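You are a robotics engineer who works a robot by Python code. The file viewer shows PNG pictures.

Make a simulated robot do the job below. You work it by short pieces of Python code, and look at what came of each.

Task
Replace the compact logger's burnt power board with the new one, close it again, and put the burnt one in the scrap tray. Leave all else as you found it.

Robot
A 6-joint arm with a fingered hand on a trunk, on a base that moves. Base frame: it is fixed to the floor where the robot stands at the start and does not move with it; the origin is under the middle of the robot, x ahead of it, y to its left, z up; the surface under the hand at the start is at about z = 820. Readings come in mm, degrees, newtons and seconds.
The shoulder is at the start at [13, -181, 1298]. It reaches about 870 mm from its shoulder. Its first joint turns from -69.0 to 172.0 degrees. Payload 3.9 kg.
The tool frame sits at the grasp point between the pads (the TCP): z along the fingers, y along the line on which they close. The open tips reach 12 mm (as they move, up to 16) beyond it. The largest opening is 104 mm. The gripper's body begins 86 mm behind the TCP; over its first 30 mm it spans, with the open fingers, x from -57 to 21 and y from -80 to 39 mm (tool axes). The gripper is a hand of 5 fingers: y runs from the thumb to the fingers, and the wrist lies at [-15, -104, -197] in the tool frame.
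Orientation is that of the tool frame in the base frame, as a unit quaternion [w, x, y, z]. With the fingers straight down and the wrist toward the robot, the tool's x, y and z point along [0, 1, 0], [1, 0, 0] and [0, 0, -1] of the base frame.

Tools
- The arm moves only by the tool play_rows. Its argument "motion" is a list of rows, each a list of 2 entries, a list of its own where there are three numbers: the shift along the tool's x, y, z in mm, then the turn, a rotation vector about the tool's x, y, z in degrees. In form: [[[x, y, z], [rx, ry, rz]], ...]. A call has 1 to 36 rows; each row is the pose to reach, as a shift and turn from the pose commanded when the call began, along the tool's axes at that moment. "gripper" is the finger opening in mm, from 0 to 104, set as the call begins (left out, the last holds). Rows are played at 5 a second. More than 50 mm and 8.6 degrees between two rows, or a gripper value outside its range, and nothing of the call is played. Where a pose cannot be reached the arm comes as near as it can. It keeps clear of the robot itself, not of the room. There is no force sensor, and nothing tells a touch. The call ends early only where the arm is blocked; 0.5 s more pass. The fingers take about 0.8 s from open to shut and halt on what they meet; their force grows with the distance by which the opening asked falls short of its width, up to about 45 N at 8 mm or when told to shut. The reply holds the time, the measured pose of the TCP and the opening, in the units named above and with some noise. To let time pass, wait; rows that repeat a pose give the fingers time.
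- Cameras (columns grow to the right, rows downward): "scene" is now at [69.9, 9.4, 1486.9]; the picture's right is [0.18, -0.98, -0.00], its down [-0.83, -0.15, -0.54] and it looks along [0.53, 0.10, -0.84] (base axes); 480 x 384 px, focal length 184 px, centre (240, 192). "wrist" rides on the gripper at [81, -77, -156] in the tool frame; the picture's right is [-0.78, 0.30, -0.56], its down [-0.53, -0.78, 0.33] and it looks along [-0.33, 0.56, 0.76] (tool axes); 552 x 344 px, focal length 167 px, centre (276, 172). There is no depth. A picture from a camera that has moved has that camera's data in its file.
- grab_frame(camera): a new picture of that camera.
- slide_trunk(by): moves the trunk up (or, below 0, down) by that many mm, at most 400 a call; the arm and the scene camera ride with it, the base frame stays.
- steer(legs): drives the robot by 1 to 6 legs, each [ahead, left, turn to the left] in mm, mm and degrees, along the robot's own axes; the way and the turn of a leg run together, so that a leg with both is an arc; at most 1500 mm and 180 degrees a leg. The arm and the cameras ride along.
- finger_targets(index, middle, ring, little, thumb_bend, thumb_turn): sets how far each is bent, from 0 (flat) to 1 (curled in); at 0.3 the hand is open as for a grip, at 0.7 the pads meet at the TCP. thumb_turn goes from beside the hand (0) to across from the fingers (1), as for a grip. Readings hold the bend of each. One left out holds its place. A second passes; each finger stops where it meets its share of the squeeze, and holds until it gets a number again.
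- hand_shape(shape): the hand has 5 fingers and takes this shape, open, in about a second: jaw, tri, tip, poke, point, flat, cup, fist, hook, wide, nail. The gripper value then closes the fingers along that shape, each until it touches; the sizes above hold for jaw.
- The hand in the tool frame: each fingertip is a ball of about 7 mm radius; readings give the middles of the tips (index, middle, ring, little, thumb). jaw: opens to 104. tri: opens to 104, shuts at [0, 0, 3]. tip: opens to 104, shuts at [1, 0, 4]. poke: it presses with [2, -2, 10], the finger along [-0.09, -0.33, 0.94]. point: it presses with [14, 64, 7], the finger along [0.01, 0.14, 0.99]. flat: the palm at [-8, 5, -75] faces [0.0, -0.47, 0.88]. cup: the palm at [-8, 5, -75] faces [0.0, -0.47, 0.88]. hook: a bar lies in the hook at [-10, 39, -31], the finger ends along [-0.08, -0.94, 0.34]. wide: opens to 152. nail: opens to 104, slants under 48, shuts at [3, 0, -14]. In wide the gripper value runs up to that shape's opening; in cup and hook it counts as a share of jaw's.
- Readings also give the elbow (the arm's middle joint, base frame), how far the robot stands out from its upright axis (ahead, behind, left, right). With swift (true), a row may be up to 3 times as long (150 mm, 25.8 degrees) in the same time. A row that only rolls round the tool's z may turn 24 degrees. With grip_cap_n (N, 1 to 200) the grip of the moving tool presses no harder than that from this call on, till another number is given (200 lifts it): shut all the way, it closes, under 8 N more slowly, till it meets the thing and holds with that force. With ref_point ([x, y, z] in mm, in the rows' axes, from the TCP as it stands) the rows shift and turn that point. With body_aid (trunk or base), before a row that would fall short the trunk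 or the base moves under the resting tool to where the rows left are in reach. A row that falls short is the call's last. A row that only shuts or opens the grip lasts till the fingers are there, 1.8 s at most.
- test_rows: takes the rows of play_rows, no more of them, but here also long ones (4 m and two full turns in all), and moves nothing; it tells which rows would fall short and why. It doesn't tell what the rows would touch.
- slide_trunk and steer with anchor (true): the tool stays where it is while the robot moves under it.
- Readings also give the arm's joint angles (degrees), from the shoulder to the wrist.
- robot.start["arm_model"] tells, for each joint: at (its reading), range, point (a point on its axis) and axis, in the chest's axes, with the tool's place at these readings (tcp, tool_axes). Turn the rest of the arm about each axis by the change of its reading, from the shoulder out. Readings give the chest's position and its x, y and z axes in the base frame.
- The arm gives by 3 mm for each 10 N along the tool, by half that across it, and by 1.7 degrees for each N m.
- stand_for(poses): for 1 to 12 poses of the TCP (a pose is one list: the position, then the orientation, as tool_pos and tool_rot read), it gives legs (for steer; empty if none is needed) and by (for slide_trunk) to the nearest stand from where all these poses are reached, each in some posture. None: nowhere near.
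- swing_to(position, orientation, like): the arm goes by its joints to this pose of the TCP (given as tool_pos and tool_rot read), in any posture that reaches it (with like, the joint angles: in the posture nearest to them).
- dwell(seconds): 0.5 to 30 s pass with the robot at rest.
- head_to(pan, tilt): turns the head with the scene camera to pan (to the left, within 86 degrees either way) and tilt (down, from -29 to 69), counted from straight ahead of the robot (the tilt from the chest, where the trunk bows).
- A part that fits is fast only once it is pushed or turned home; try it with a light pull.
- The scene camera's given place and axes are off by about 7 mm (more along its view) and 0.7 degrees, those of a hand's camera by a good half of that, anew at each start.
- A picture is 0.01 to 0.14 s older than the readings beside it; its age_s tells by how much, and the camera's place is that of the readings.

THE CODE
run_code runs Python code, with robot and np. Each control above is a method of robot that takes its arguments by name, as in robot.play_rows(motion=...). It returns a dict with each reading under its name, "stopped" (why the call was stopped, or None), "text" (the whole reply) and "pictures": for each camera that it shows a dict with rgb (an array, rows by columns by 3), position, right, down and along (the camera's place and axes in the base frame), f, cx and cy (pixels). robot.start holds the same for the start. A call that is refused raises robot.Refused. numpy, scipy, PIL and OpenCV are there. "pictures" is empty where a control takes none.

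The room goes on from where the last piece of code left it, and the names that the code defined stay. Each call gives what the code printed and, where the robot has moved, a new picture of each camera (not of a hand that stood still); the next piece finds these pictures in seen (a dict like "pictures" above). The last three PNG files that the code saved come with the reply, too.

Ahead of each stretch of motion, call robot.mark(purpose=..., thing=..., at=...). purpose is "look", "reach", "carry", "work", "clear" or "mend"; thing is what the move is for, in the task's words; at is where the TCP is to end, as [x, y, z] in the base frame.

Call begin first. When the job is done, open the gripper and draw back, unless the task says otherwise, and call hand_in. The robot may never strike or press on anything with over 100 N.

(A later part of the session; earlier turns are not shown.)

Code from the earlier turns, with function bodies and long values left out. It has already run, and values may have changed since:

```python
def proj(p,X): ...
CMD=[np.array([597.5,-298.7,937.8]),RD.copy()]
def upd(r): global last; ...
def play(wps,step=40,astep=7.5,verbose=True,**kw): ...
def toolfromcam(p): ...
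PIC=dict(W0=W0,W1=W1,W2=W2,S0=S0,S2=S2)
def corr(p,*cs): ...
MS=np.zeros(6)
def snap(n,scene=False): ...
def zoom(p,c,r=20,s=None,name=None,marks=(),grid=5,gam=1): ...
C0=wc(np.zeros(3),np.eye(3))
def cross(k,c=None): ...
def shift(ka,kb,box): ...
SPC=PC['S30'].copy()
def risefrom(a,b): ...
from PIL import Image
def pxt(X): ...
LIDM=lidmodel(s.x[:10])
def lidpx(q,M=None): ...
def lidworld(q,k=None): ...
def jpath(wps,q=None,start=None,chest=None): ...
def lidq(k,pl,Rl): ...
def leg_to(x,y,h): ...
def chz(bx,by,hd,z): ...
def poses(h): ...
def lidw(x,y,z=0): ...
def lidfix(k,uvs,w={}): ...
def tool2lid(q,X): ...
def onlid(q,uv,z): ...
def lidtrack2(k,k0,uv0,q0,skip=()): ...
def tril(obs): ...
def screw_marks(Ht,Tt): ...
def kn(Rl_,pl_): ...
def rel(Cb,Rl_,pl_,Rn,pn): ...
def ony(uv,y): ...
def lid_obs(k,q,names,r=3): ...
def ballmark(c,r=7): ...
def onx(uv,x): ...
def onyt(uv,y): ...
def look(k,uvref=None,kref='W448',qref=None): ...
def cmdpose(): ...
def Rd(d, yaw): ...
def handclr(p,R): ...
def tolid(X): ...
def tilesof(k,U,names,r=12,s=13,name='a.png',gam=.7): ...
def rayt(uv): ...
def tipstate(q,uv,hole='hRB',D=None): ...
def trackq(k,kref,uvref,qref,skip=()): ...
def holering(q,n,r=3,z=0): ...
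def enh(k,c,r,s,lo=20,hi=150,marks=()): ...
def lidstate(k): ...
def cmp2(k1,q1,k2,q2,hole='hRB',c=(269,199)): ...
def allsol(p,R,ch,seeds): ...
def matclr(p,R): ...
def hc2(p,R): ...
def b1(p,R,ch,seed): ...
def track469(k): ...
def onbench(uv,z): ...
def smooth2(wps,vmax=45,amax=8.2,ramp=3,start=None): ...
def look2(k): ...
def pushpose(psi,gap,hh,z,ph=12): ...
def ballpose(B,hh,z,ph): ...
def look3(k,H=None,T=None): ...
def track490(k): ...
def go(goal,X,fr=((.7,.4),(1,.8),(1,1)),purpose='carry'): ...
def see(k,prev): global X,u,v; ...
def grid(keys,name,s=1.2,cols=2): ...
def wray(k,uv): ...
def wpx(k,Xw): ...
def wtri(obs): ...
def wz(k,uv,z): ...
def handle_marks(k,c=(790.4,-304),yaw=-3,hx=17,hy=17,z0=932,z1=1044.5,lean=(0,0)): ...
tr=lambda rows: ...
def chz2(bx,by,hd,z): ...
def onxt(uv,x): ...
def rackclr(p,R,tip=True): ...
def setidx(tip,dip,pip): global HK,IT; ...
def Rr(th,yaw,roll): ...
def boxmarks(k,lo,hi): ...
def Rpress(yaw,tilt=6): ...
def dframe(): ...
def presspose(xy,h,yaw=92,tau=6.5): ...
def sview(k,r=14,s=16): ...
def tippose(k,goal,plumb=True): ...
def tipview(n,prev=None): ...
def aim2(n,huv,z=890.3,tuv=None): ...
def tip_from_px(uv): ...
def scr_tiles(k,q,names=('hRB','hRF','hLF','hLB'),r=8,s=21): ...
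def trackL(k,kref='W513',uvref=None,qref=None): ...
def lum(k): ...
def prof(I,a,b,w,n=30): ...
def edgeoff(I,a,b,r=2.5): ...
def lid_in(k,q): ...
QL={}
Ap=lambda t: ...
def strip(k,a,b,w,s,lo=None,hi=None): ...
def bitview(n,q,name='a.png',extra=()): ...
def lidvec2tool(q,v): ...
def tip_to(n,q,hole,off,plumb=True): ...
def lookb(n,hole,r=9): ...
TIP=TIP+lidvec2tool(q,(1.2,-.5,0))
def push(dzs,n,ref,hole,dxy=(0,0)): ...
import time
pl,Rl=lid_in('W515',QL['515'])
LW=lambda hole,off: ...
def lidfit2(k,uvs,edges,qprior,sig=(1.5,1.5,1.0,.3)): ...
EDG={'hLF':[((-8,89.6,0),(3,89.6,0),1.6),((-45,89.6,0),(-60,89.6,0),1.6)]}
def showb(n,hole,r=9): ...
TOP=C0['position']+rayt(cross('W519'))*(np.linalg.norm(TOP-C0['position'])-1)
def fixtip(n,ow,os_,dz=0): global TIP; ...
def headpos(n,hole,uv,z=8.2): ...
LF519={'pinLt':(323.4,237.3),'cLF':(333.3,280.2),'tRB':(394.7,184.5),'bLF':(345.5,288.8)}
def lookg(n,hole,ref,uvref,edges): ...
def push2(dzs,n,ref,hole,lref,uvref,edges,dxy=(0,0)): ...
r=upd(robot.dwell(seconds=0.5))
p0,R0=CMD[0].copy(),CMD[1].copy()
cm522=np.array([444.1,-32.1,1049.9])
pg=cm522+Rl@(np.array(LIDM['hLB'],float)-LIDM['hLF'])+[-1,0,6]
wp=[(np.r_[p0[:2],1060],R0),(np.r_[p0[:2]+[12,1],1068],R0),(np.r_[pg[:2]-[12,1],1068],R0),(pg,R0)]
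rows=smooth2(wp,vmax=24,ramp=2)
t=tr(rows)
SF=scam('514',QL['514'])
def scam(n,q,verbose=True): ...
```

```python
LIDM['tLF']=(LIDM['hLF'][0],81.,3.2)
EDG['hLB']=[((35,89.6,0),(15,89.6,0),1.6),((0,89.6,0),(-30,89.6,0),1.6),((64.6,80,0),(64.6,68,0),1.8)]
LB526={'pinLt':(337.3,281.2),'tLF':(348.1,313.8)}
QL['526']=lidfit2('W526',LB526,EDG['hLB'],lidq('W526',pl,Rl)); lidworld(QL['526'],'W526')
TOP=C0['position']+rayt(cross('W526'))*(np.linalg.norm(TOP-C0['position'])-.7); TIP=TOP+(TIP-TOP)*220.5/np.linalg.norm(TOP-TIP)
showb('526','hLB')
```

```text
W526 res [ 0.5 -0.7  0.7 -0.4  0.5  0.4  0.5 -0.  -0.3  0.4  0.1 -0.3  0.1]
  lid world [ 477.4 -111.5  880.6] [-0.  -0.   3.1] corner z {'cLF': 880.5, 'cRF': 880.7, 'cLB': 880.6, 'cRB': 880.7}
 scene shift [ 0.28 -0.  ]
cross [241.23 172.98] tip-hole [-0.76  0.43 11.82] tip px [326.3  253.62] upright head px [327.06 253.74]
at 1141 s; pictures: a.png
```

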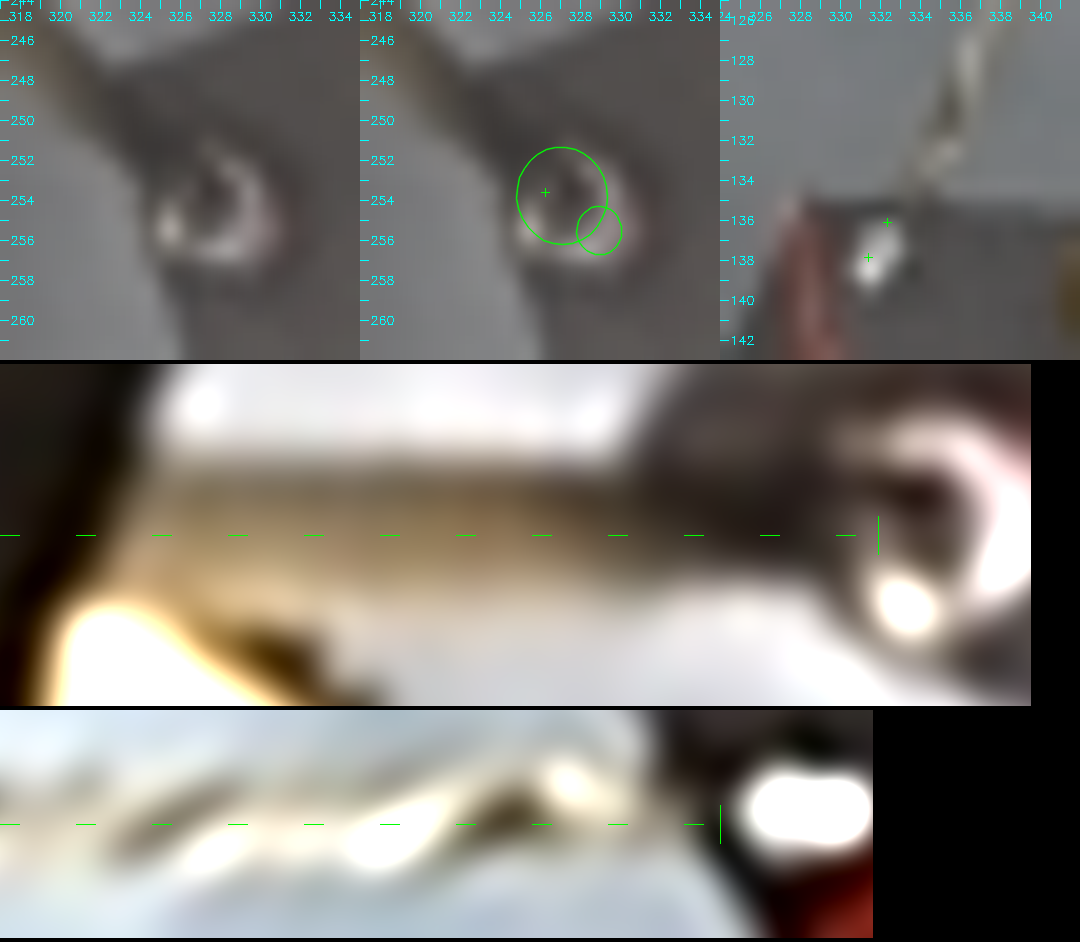

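```python
p0,R0=CMD[0].copy(),CMD[1].copy()
play([(p0+np.array([.1,-.1,-z]),R0,60) for z in (2,4.5,6,7)]); q=lookg('527','hLB','526',LB526,EDG['hLB']); print(risefrom('S526','S527'))
```

```text
t 1142.1 stop None pos [ 522.2  -28.1 1050.5] err [-1.2 -0.4  1.6] rerr [-0.  -0.1  0.2] w 25.6 q [33.9, 20.1, 0.0, 100.2, 47.5, -57.8, 57.7]
['pinLt', 'tLF']
W527 res [-0.5 -0.2  0.1 -0.2  0.2 -0.3  0.3 -0.4 -0.6  0.3  0.1 -0.2  0. ]
 scene shift [ 0.19 -0.  ]
cross [241.08 173.1 ] tip-hole [-0.25  1.26  7.  ] tip px [326.3  253.62] upright head px [326.54 252.86]
-3.6
at 1142 s; pictures: scene, wrist, a.png
```

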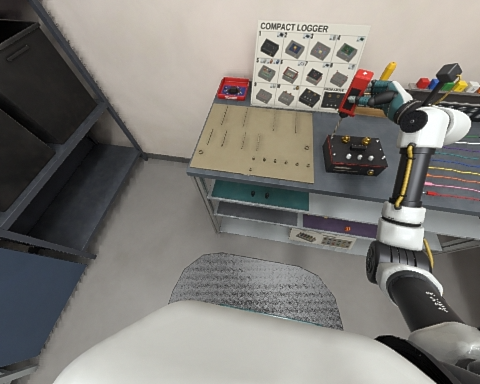

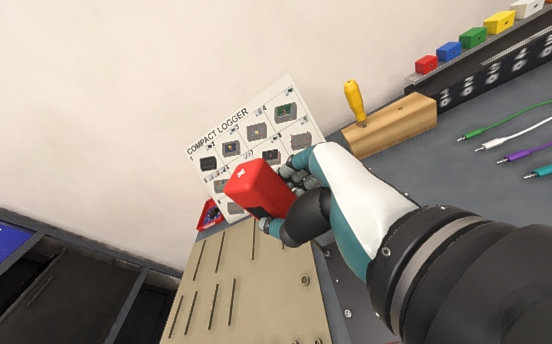

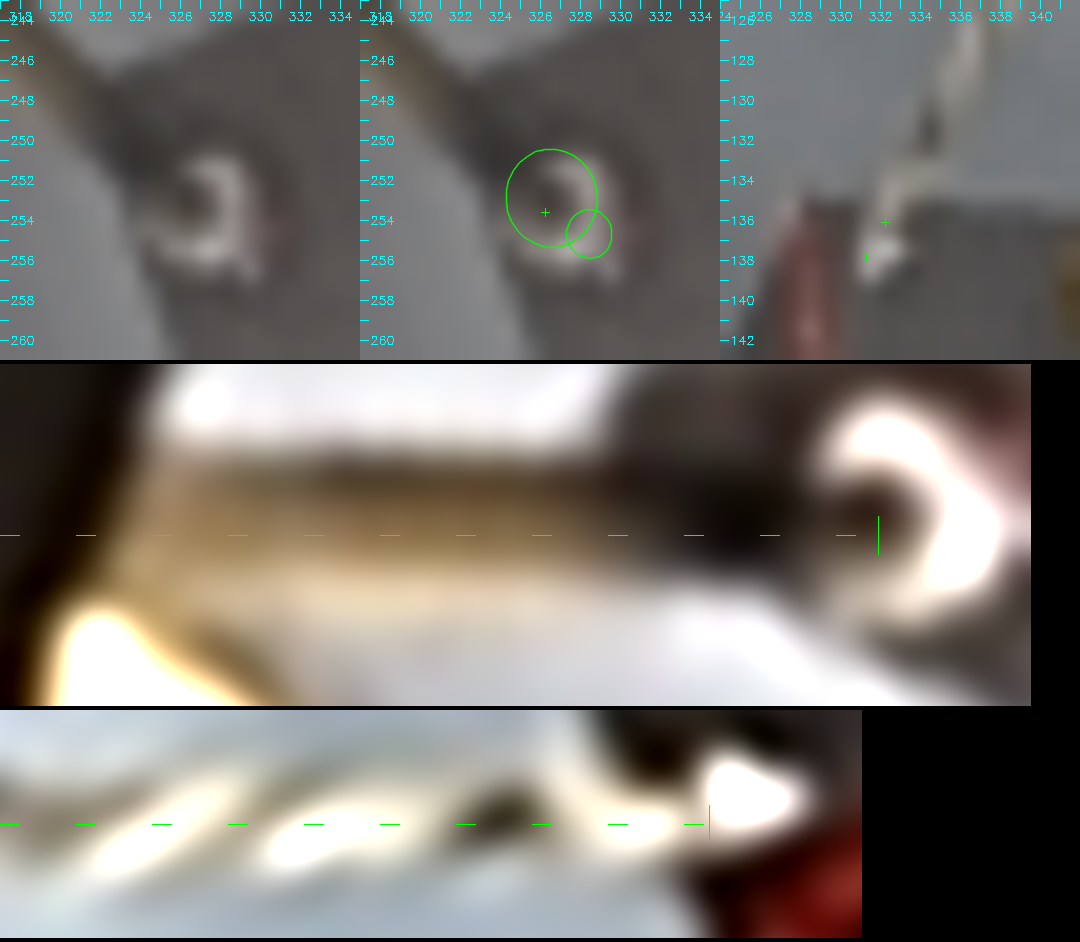

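```python
q=push2([2,4,5.5,6.5,7,7.3,7.6,8,8.3,8.6],'528','527','hLB','526',LB526,EDG['hLB'])
```

```text
t 1144.2 stop None pos [ 522.   -28.3 1048.3] err [-1.4 -0.6  8. ] rerr [ 0.1 -0.7  0.2] w 25.6 q [33.5, 20.2, 0.0, 99.7, 48.1, -56.5, 56.8]
['pinLt', 'tLF']
W528 res [-0.1 -0.2 -0.1 -0.3  0.2 -0.2  0.4 -0.3  0.2  0.5  0.2 -0.1  0.1]
 scene shift [ 0.06 -0.08]
cross [240.09 171.93] tip-hole [1.49 0.52 3.73] tip px [326.3  253.62] upright head px [325.74 253.3 ]
cmd z 1040.3 nose rise -1.5 tips [6.6, 21.5, 4.6] [0.5, -28.1, 3.0]
at 1145 s; pictures: scene, wrist, a.png
```

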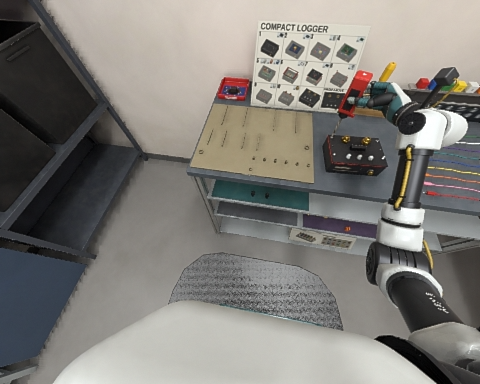

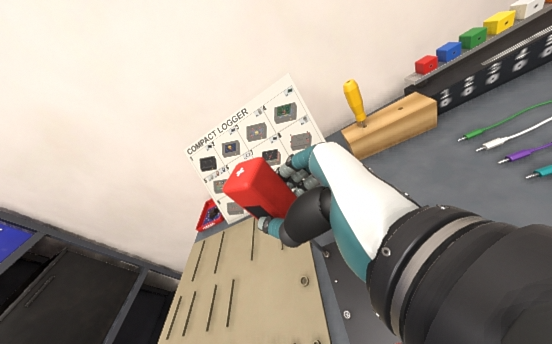

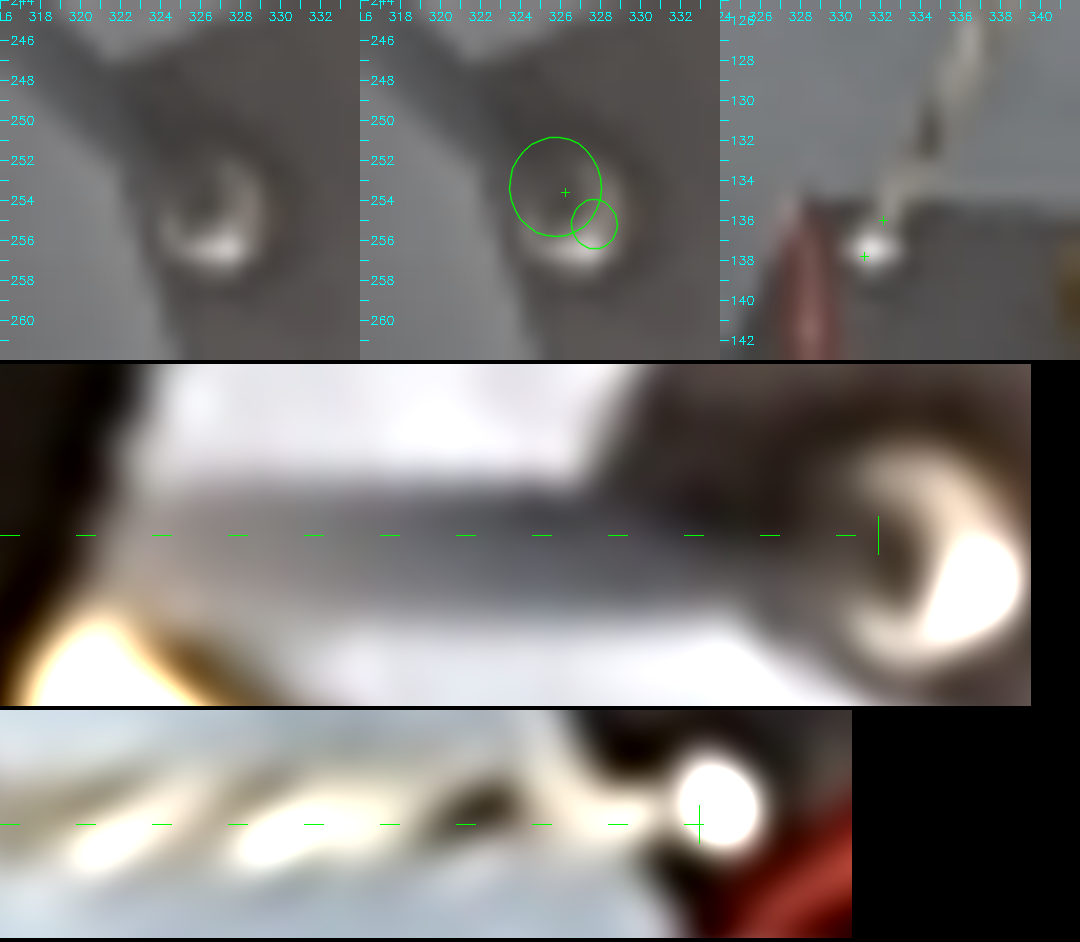

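```python
q=push2([.2,.4,.6,.8,1,1.2,1.4,1.6],'529','527','hLB','526',LB526,EDG['hLB']); print(risefrom('S528','S529'))
```

```text
t 1148.8 stop None pos [ 523.   -28.7 1046.3] err [-0.4 -1.   7.6] rerr [ 0.1 -0.5  0.6] w 25.6 q [33.4, 20.4, 0.0, 99.5, 48.8, -56.5, 56.3]
['pinLt', 'tLF']
W529 res [ 0.  -0.3  0.1 -0.1  0.4 -0.2  0.2 -0.6  0.2  0.2  0.  -0.2 -0. ]
 scene shift [ 0.03 -0.06]
cross [239.58 171.99] tip-hole [0.66 0.9  1.58] tip px [326.3  253.62] upright head px [325.3  252.27]
cmd z 1038.7 nose rise -2.5 tips [6.6, 21.5, 4.6] [0.5, -28.1, 3.0]
-1.0
at 1150 s; pictures: scene, wrist, a.png
```

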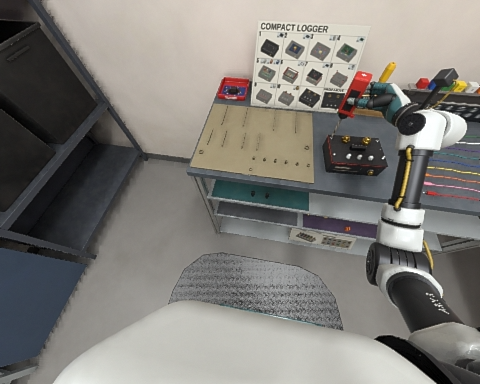

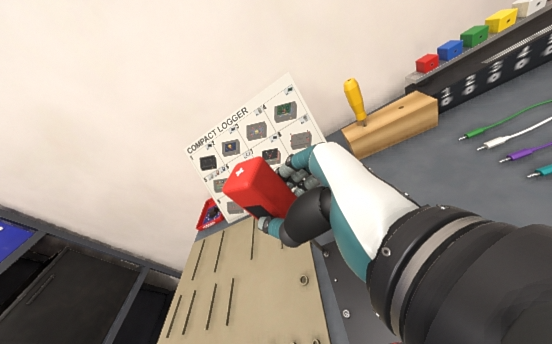

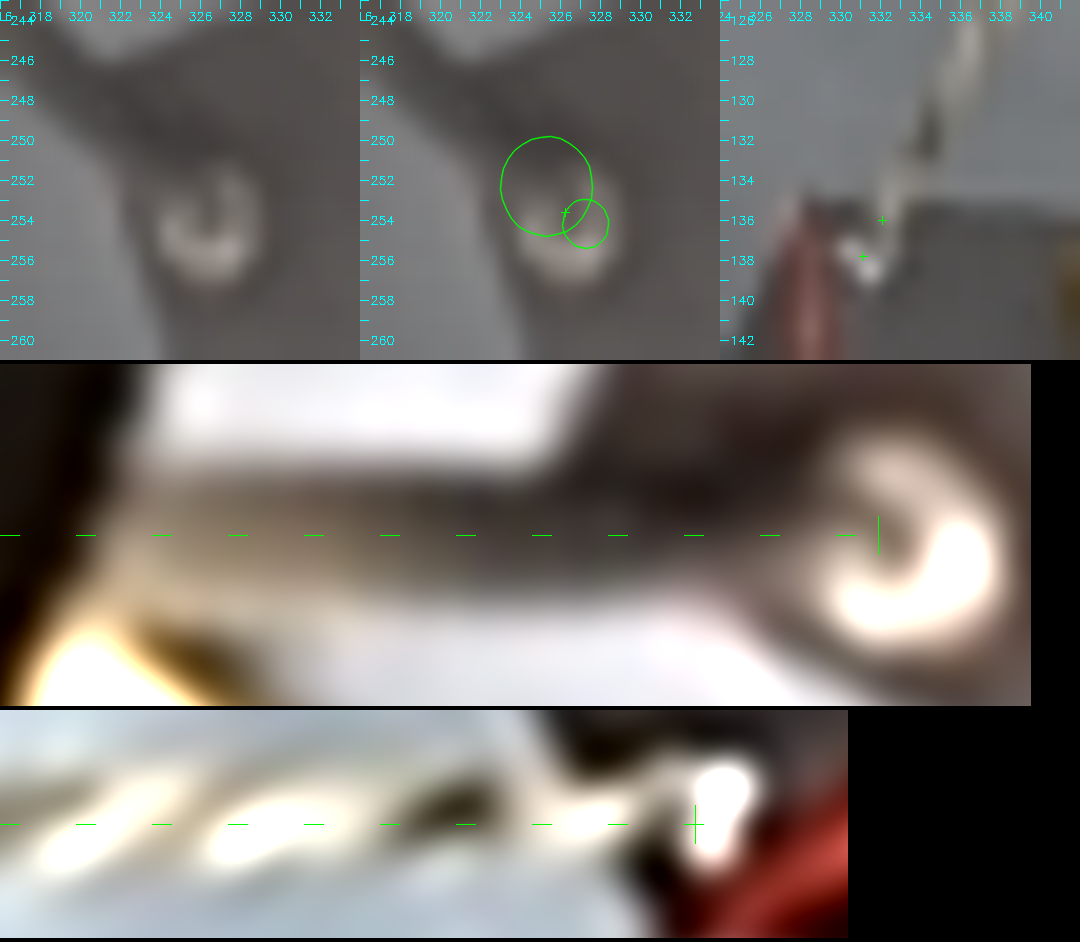

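```python
r=upd(robot.dwell(seconds=0.5)); q=lookg('530','hLB','526',LB526,EDG['hLB']); print(r['clock'],r['tool_pos'],risefrom('S529','S530'))
def topbox(n):
    p,R=toolfromcam(PIC['W'+n]); u_=proj(corr(PIC['S'+n],MS,SPC),p+R@TOP); return (int(u_[0]-7),int(u_[1]-5),int(u_[0]+7),int(u_[1]+7)),(p+R@TOP)
def topz(a,b):
    bx,Xt=topbox(a); cs=corr(PIC['S'+a],MS,SPC); g=proj(cs,Xt+[0,0,1])-proj(cs,Xt); d=shift('S'+a,'S'+b,bx)-shift('S'+a,'S'+b,(343,151,376,163)); return round(float(d@g/(g@g)),1)
for a,b in (('515','516'),('516','517'),('517','518'),('521','522'),('522','523'),('523','524'),('524','525'),('526','527'),('527','528'),('528','529'),('529','530')): print(a,b,topz(a,b),risefrom('S'+a,'S'+b))
```

```text
['pinLt', 'tLF']
W530 res [ 0.5  0.1 -0.1 -0.5  0.4 -0.1  0.2 -0.6  0.   0.4  0.1 -0.1  0.1]
 scene shift [ 0.05 -0.07]
cross [239.32 171.81] tip-hole [0.48 1.03 1.41] tip px [326.3  253.62] upright head px [325.3  252.11]
1152.1 [522.9, -28.9, 1045.9] -0.0
515 516 -2.4 -2.4
516 517 -3.0 -2.6
517 518 0.3 0.3
521 522 -1.7 -1.0
522 523 -2.5 -2.0
523 524 -2.6 -1.6
524 525 -0.2 -0.0
526 527 -5.4 -3.6
527 528 -2.2 -1.5
528 529 -2.1 -1.0
529 530 -0.1 -0.0
at 1153 s; pictures: scene, wrist, a.png
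```

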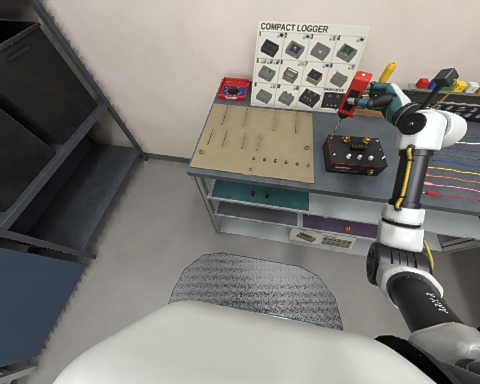

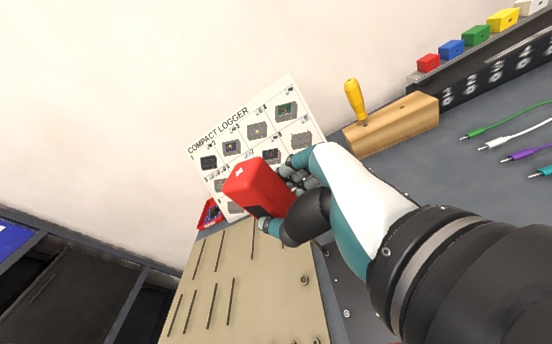

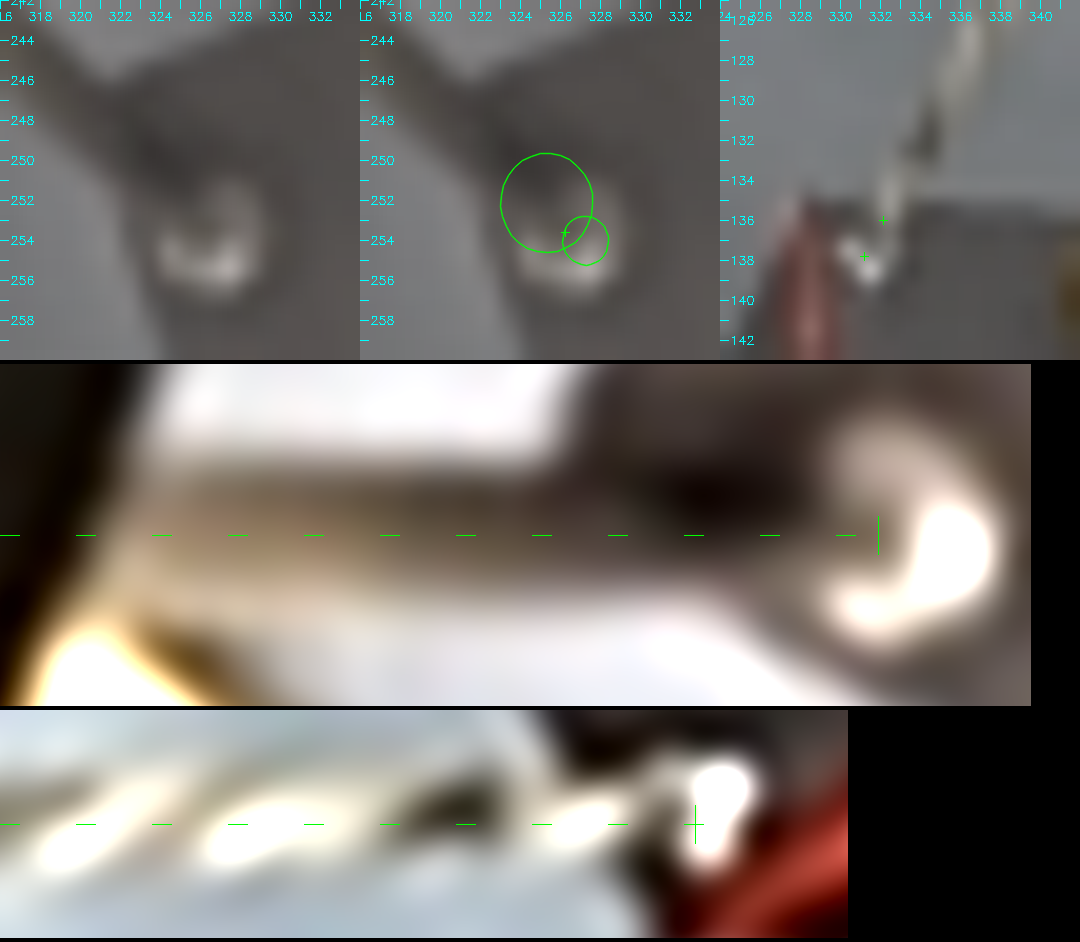

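```python
p0,R0=CMD[0].copy(),CMD[1].copy()
cm526=np.array([523.3,-27.6,1055.9]); pg=cm526+Rl@(np.array(LIDM['hRF'],float)-LIDM['hLB'])+[0,-.5,1]; print(pg)
wp=[(np.r_[p0[:2],1062],R0),(np.r_[p0[:2]+[-6,-12],1082],R0),(np.r_[pg[:2]+[9,20],1082],R0),(np.r_[pg[:2]+[1,2],1066],R0),(pg,R0)]
print(jpath(wp)[-3:]); rows=smooth2(wp,vmax=32,ramp=2); t=tr(rows); print(len(rows),t[:24])
if t.startswith('every'):
    robot.mark(purpose='work', thing='lid screw', at=pg.round(1).tolist())
    play(rows); snap('531',True); print(cross('W531'))
    q=lidq('W531',pl,Rl); U=lidpx(q)
    zoom('W531',(295,250),(65,55),s=9,gam=.75,marks=[U[n] for n in ('cRB','cLB','cLF','cRF','gL','gR','kL','kM','kR','pinLt','pinRt','tRB','tLF')]+[holering(q,n) for n in ('hRB','hRF','hLB','hLF')]+[pxt(TIP)[0]],name='a.png'); print({n:U[n].round(1) for n in U})
```

```text
[ 452.16 -194.32 1057.04]
[(np.float64(0.0), [22, 57, 99, 86, -42, 52], (173, 'logger', 13)), (np.float64(0.0), [21, 59, 98, 90, -40, 49], (169, 'logger', 13)), (np.float64(0.0), [20, 59, 97, 91, -40, 48], (161, 'logger', 13))]
10 every row is in reach
fi
t 1157.5 stop None pos [ 450.5 -196.  1055.4] err [-1.7 -1.7 -1.6] rerr [ 0.  -0.1  0.1] w 25.5 q [19.7, 59.2, 0.0, 97.7, 91.3, -39.2, 48.2]
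[239.3  172.89]
a.png origin 230 195 scale 9
{'hLB': array([254.7, 245.7]), 'hLF': array([254.6, 283.5]), 'hRF': array([327.7, 255.5]), 'hRB': array([314.9, 218. ]), 'pinL': array([254.6, 263. ]), 'pinR': array([320.7, 235. ]), 'cLB': array([251.9, 240.6]), 'cRF': array([339.5, 273.9]), 'cLF': array([250.9, 304.3]), 'cRB': array([316.2, 210.2]), 'kL': array([271.7, 280.5]), 'kM': array([287.8, 274.4]), 'kR': array([305.1, 268. ]), 'gL': array([264.3, 239.3]), 'gR': array([292.6, 226.3]), 'pinLt': array([254.2, 262.7]), 'pinRt': array([320.4, 234.6]), 'sLB': array([252.8, 244.5]), 'sRF': array([326.1, 254.1]), 'bLF': array([269.3, 309.7]), 'bRF': array([350.8, 283.7]), 'bLB': array([266.1, 249.7]), 'tRB': array([314.2, 217.3]), 'tLF': array([253.6, 283.1])}
at 1158 s; pictures: scene, wrist, a.png
```

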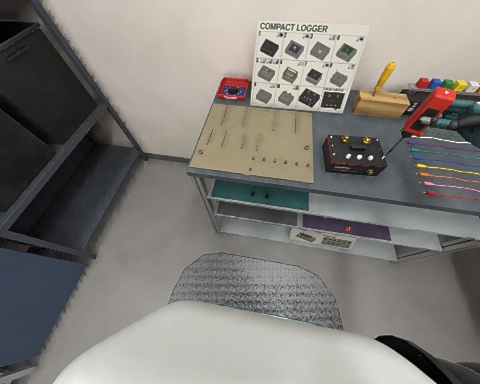

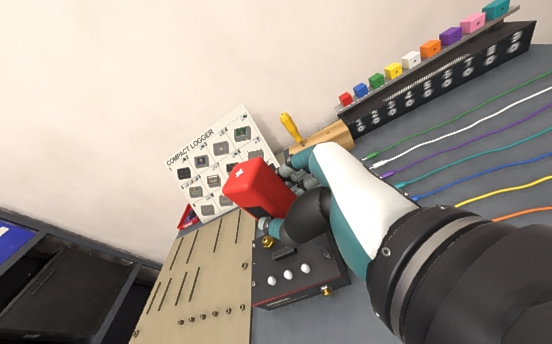

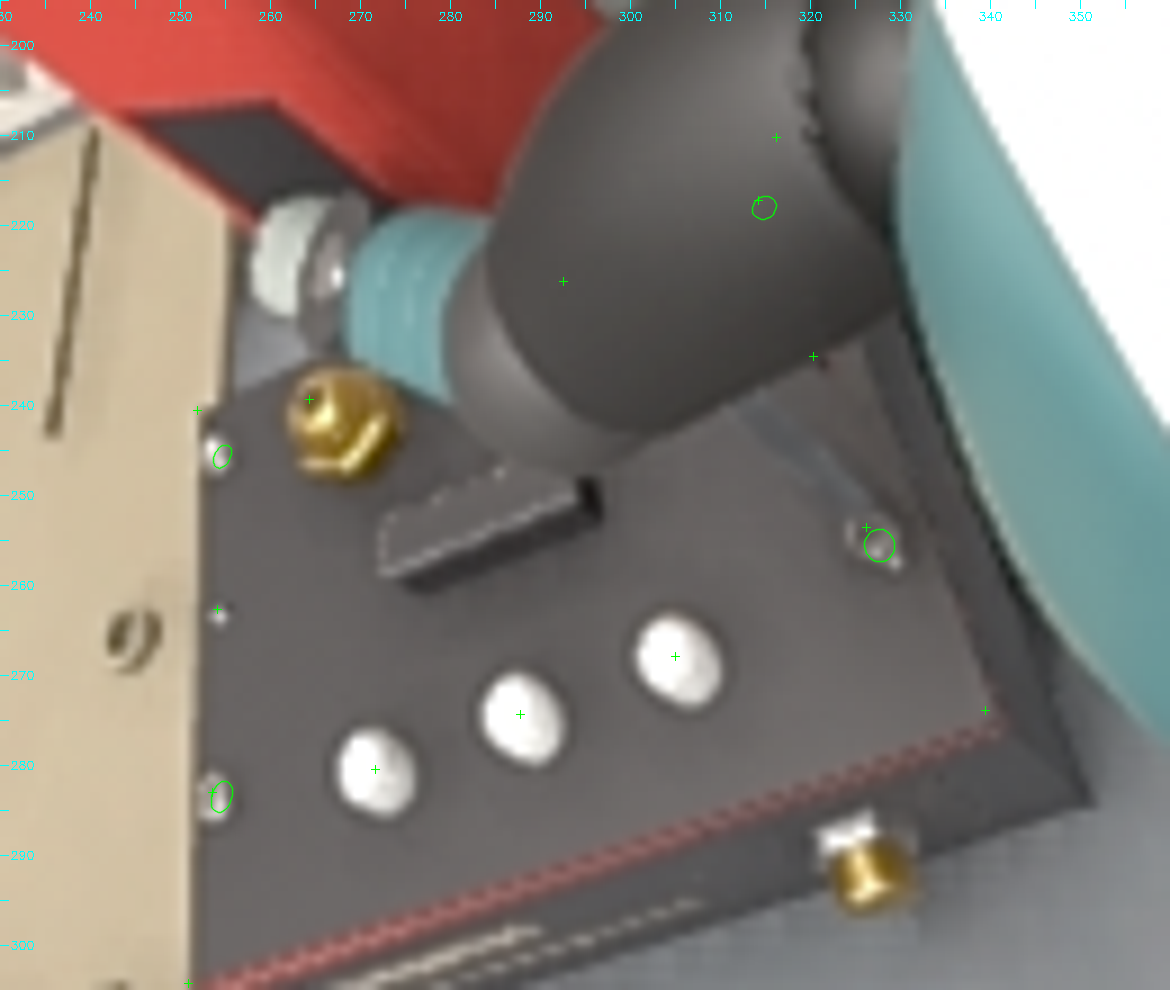

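```python
LIDM['tLB']=(LIDM['hLB'][0],81.,3.2)
RF531={'kL':(271.8,280.8),'kM':(288.1,274.9),'kR':(305.4,268.4),'gL':(264.6,239.7),'pinLt':(254.3,263.3),'cRF':(340.2,274.8)}
QL['531']=lidfit2('W531',RF531,[],lidq('W531',pl,Rl)); lidworld(QL['531'],'W531')
TOP=C0['position']+rayt(cross('W531'))*(np.linalg.norm(TOP-C0['position'])-.7); TIP=TOP+(TIP-TOP)*220.5/np.linalg.norm(TOP-TIP)
showb('531','hRF'); p,R=toolfromcam(PIC['W531']); print('axis',R@(TIP-TOP)/220.5)
```

```text
W531 res [ 0.3  0.7  0.1  0.2  0.1  0.5 -0.2 -0.2  0.1 -0.7 -0.4 -0.6 -0.5 -0.2  0.1  0.1 -0.1 -0.3]
  lid world [ 476.4 -111.3  880.1] [0.  0.1 3.1] corner z {'cLF': 880.3, 'cRF': 880.1, 'cLB': 880.1, 'cRB': 880.0}
 scene shift [-0.19 -0.01]
cross [239.3  172.89] tip-hole [-0.83 -1.5  14.52] tip px [325.95 253.3 ] upright head px [326.28 254.34]
axis [ 0. -0. -1.]
at 1158 s; pictures: a.png
```

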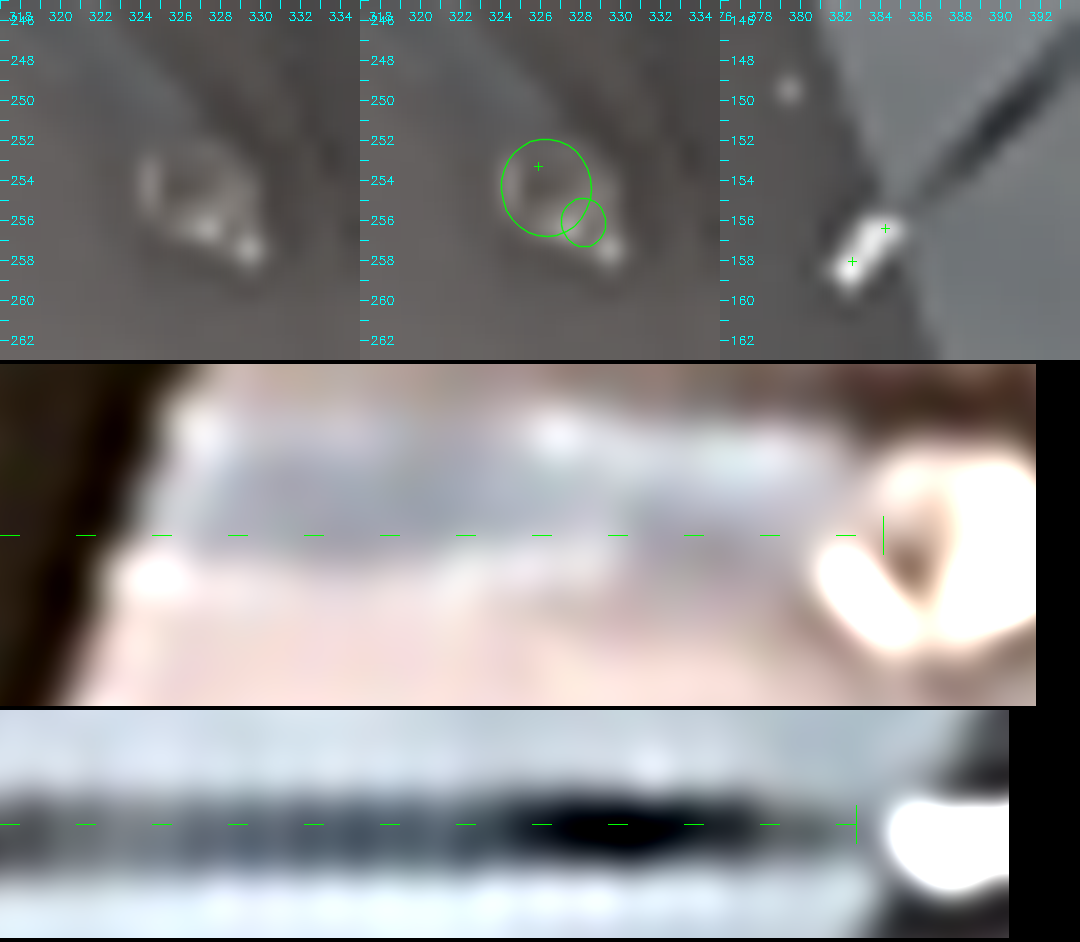

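```python
fixtip('531',-.87,.17); q=QL['531']; t_=tool2lid(q,TIP)-LIDM['hRF']; h=headpos('531','hRF',(326.8,254.7),7.5); print(t_,h)
d=Rl@np.r_[(h[:2]*.6-t_[:2]),0]; print(d)
p0,R0=CMD[0].copy(),CMD[1].copy()
play([(p0+d*f+[0,0,-z],R0,60) for f,z in ((.8,1),(1,2.5),(1,3))]); q=lookg('532','hRF','531',RF531,[]); print(topz('531','532'))
```

```text
tip shift [ 1.62 -0.77] px [326.04 252.2 ]
[ 0.79 -2.26 14.52] [-0.33 -0.37  7.5 ]
[-1.1   1.98 -0.  ]
t 1158.3 stop None pos [ 450.  -194.9 1054.5] err [-1.1 -2.6  0.5] rerr [0.1 0.1 0.2] w 25.5 q [19.1, 59.2, 0.0, 98.2, 90.9, -38.8, 48.5]
['kL', 'kM', 'kR', 'gL', 'pinLt', 'cRF']
W532 res [-0.1  0.2  0.1 -0.5  0.2  0.6  0.3 -0.2  0.1  0.6 -0.4 -0.5 -0.1  0.   0.4  0.3 -0.6 -0.2]
 scene shift [-0.17 -0.02]
cross [239.14 172.87] tip-hole [-0.26  0.19 11.81] tip px [326.04 252.2 ] upright head px [326.78 252.67]
-4.2
at 1158 s; pictures: scene, wrist, a.png
```

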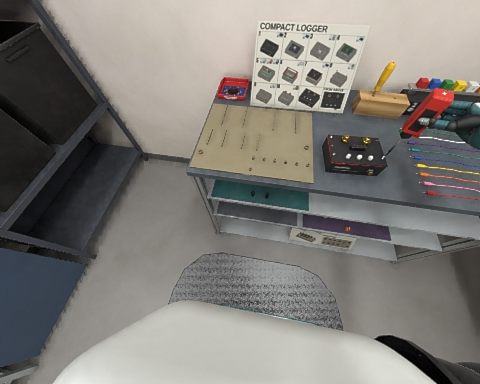

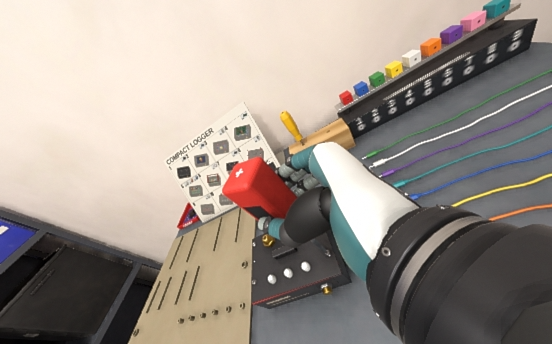

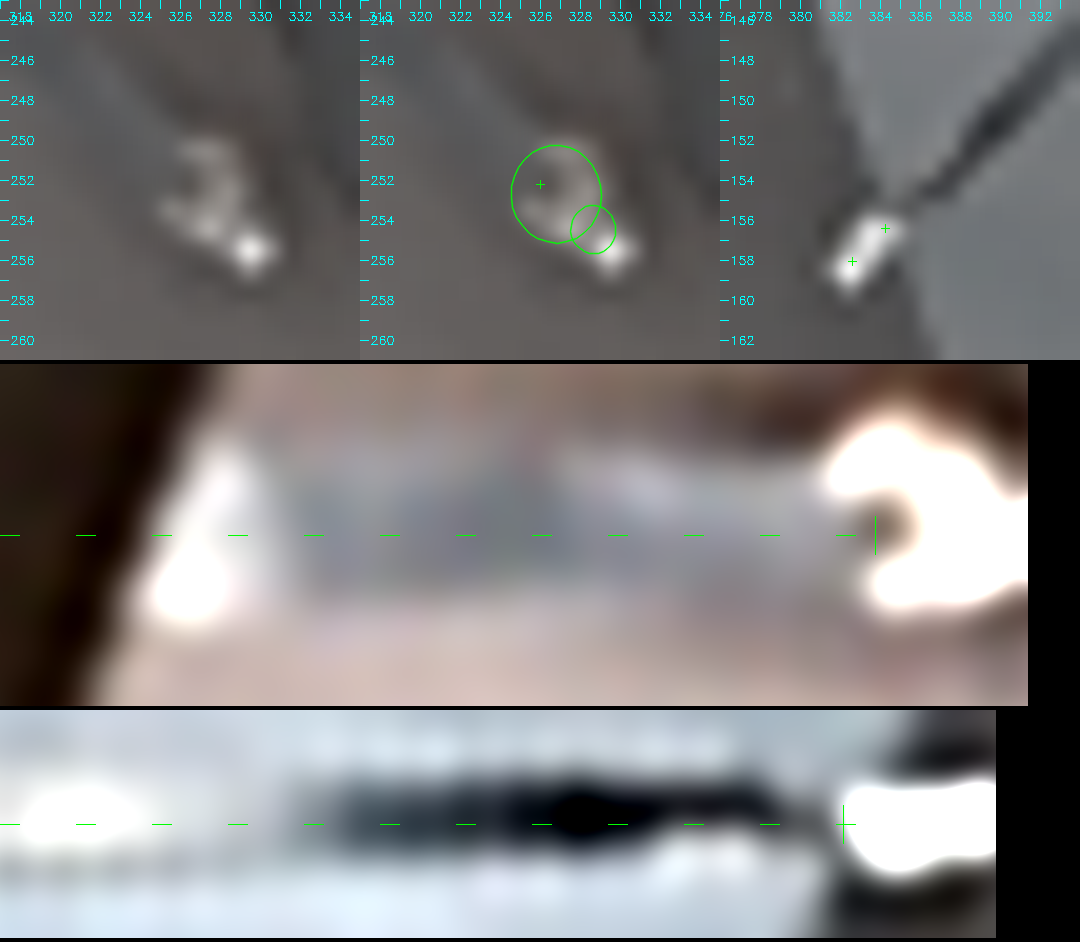

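```python
p0,R0=CMD[0].copy(),CMD[1].copy()
play([(p0+np.array([.5,.3,-z]),R0,60) for z in (1.5,4,5.5,6.3)]); q=lookg('533','hRF','531',RF531,[]); print(topz('532','533'))
```

```text
t 1159.4 stop None pos [ 451.2 -192.7 1049.5] err [-0.4 -0.7  1.8] rerr [-0.1 -0.3  0.2] w 25.6 q [19.1, 58.5, 0.0, 97.8, 90.9, -38.6, 47.5]
['kL', 'kM', 'kR', 'gL', 'pinLt', 'cRF']
W533 res [ 0.2 -0.9  0.3  0.2 -0.4  0.5  0.1 -0.2  0.5  1.3 -0.3 -0.5  0.2  0.1  1.1  0.6 -0.8 -0.4]
 scene shift [-0.17  0.  ]
cross [238.45 172.86] tip-hole [1.46 0.86 8.22] tip px [326.04 252.2 ] upright head px [326.68 252.77]
-4.7
at 1159 s; pictures: scene, wrist, a.png
```

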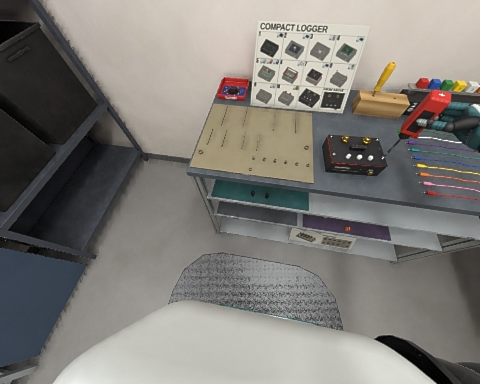

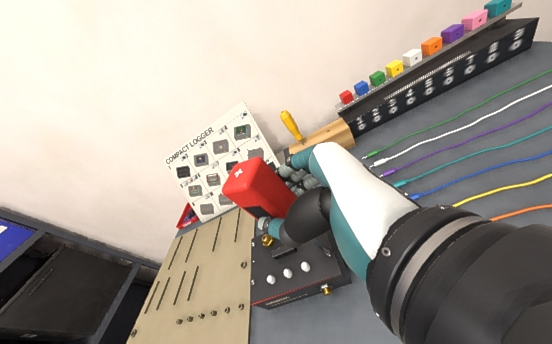

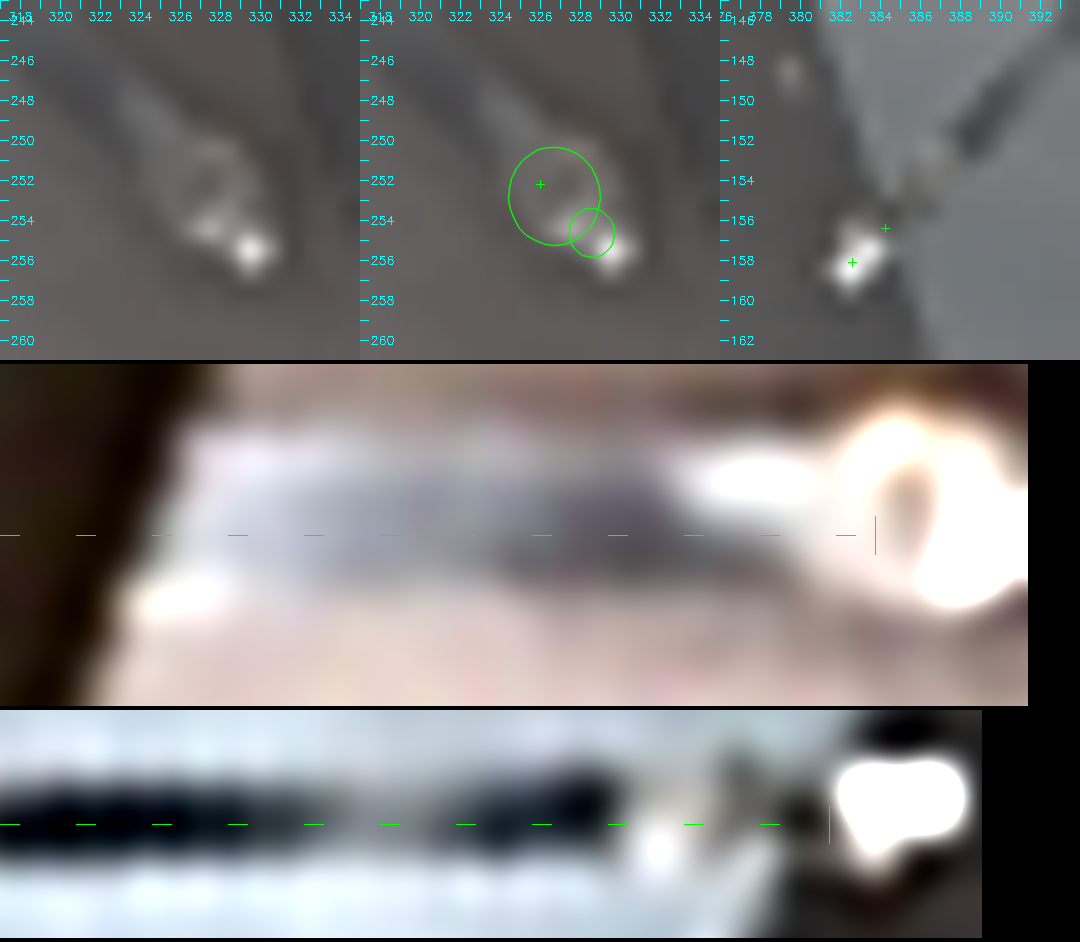

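```python
q=push2([2,4,5.5,6.2,6.6,7,7.3,7.6,7.9,8.2,8.5,8.8,9.1,9.4],'534','533','hRF','531',RF531,[],dxy=(-.4,0)); print(topz('533','534'))
```

```text
t 1162.2 stop None pos [ 451.3 -193.3 1045.7] err [ 0.1 -1.3  7.4] rerr [-0.1 -1.   0.2] w 25.6 q [18.6, 58.3, 0.0, 97.4, 91.8, -37.6, 45.9]
['kL', 'kM', 'kR', 'gL', 'pinLt', 'cRF']
W534 res [-0.7 -0.4  0.2  0.4  0.3  1.2 -0.1 -0.1  0.7 -0.1 -0.3 -0.8  0.3 -0.5  0.4  0.3  0.1 -0. ]
 scene shift [-0.13 -0.01]
cross [238.2  171.72] tip-hole [2.83 0.1  3.57] tip px [326.04 252.2 ] upright head px [325.49 252.66]
cmd z 1038.3 nose rise -3.4 tips [7.9, 22.7, 3.7] [2.9, -27.9, 3.0]
-3.7
at 1163 s; pictures: scene, wrist, a.png
```

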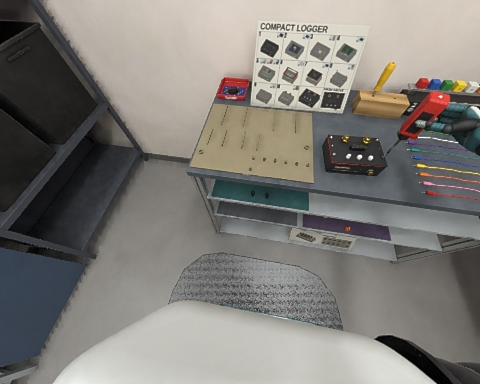

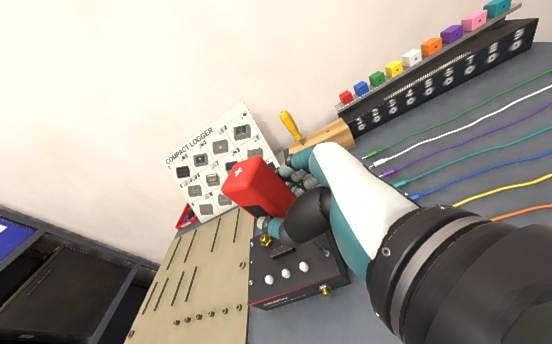

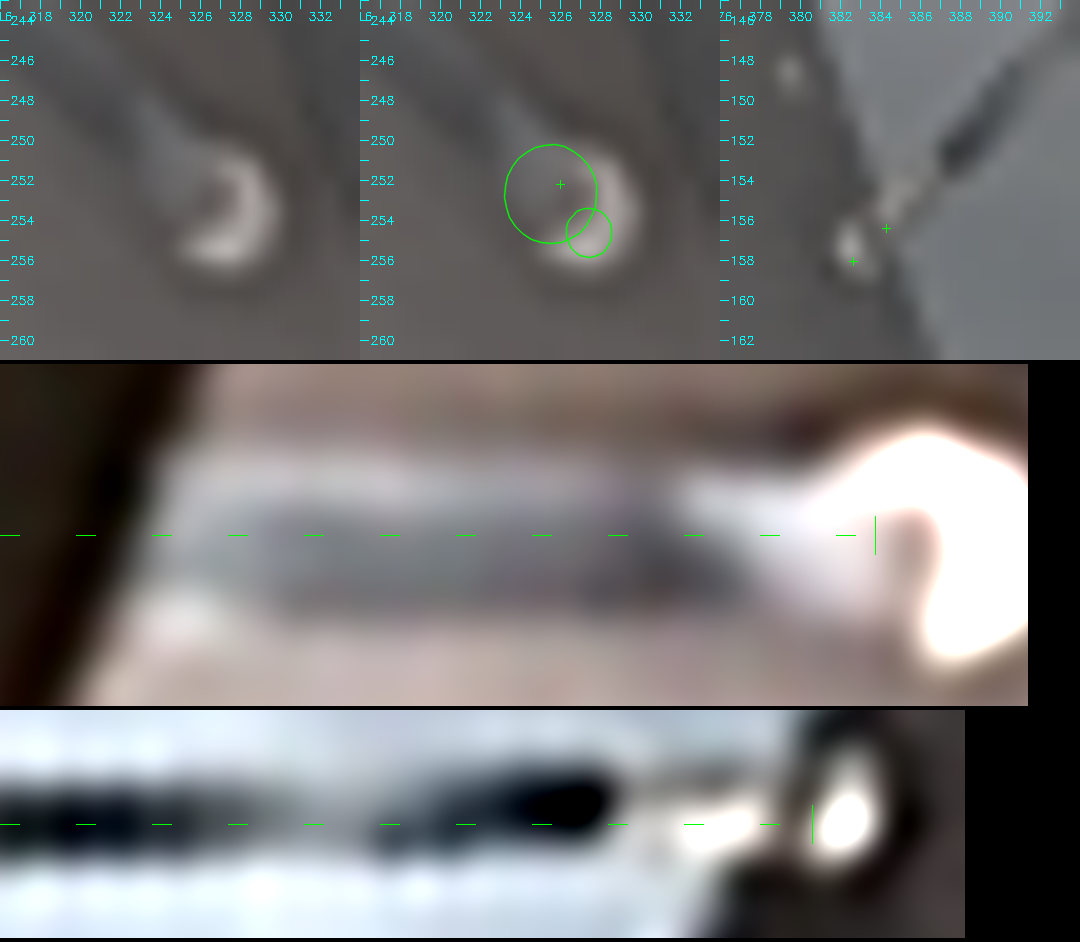

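```python
q=push2([.3,.6,.9,1.2,1.2],'535','533','hRF','531',RF531,[]); print(topz('534','535'))
time.sleep(1.5); snap('536',True); print(topz('535','536'),cross('W536'))
```

```text
t 1166.0 stop None pos [ 450.8 -194.  1044.7] err [-0.4 -2.   7.6] rerr [-0.1 -0.8  0.2] w 25.6 q [18.7, 58.1, 0.0, 97.1, 92.0, -38.0, 45.5]
['kL', 'kM', 'kR', 'gL', 'pinLt', 'cRF']
W535 res [-0.2 -0.2  0.7  0.6  0.   0.5 -0.2 -0.1  0.5 -0.1 -0.6 -0.4  0.2 -0.3  0.7  0.3  0.  -0.2]
 scene shift [-0.14 -0.01]
cross [237.96 171.63] tip-hole [2.62 0.91 1.78] tip px [326.04 252.2 ] upright head px [325.48 251.99]
cmd z 1037.1 nose rise -4.7 tips [7.9, 22.7, 3.7] [2.9, -27.9, 3.0]
-1.0
0.7 [238.32 171.  ]
at 1169 s; pictures: scene, wrist, a.png
```

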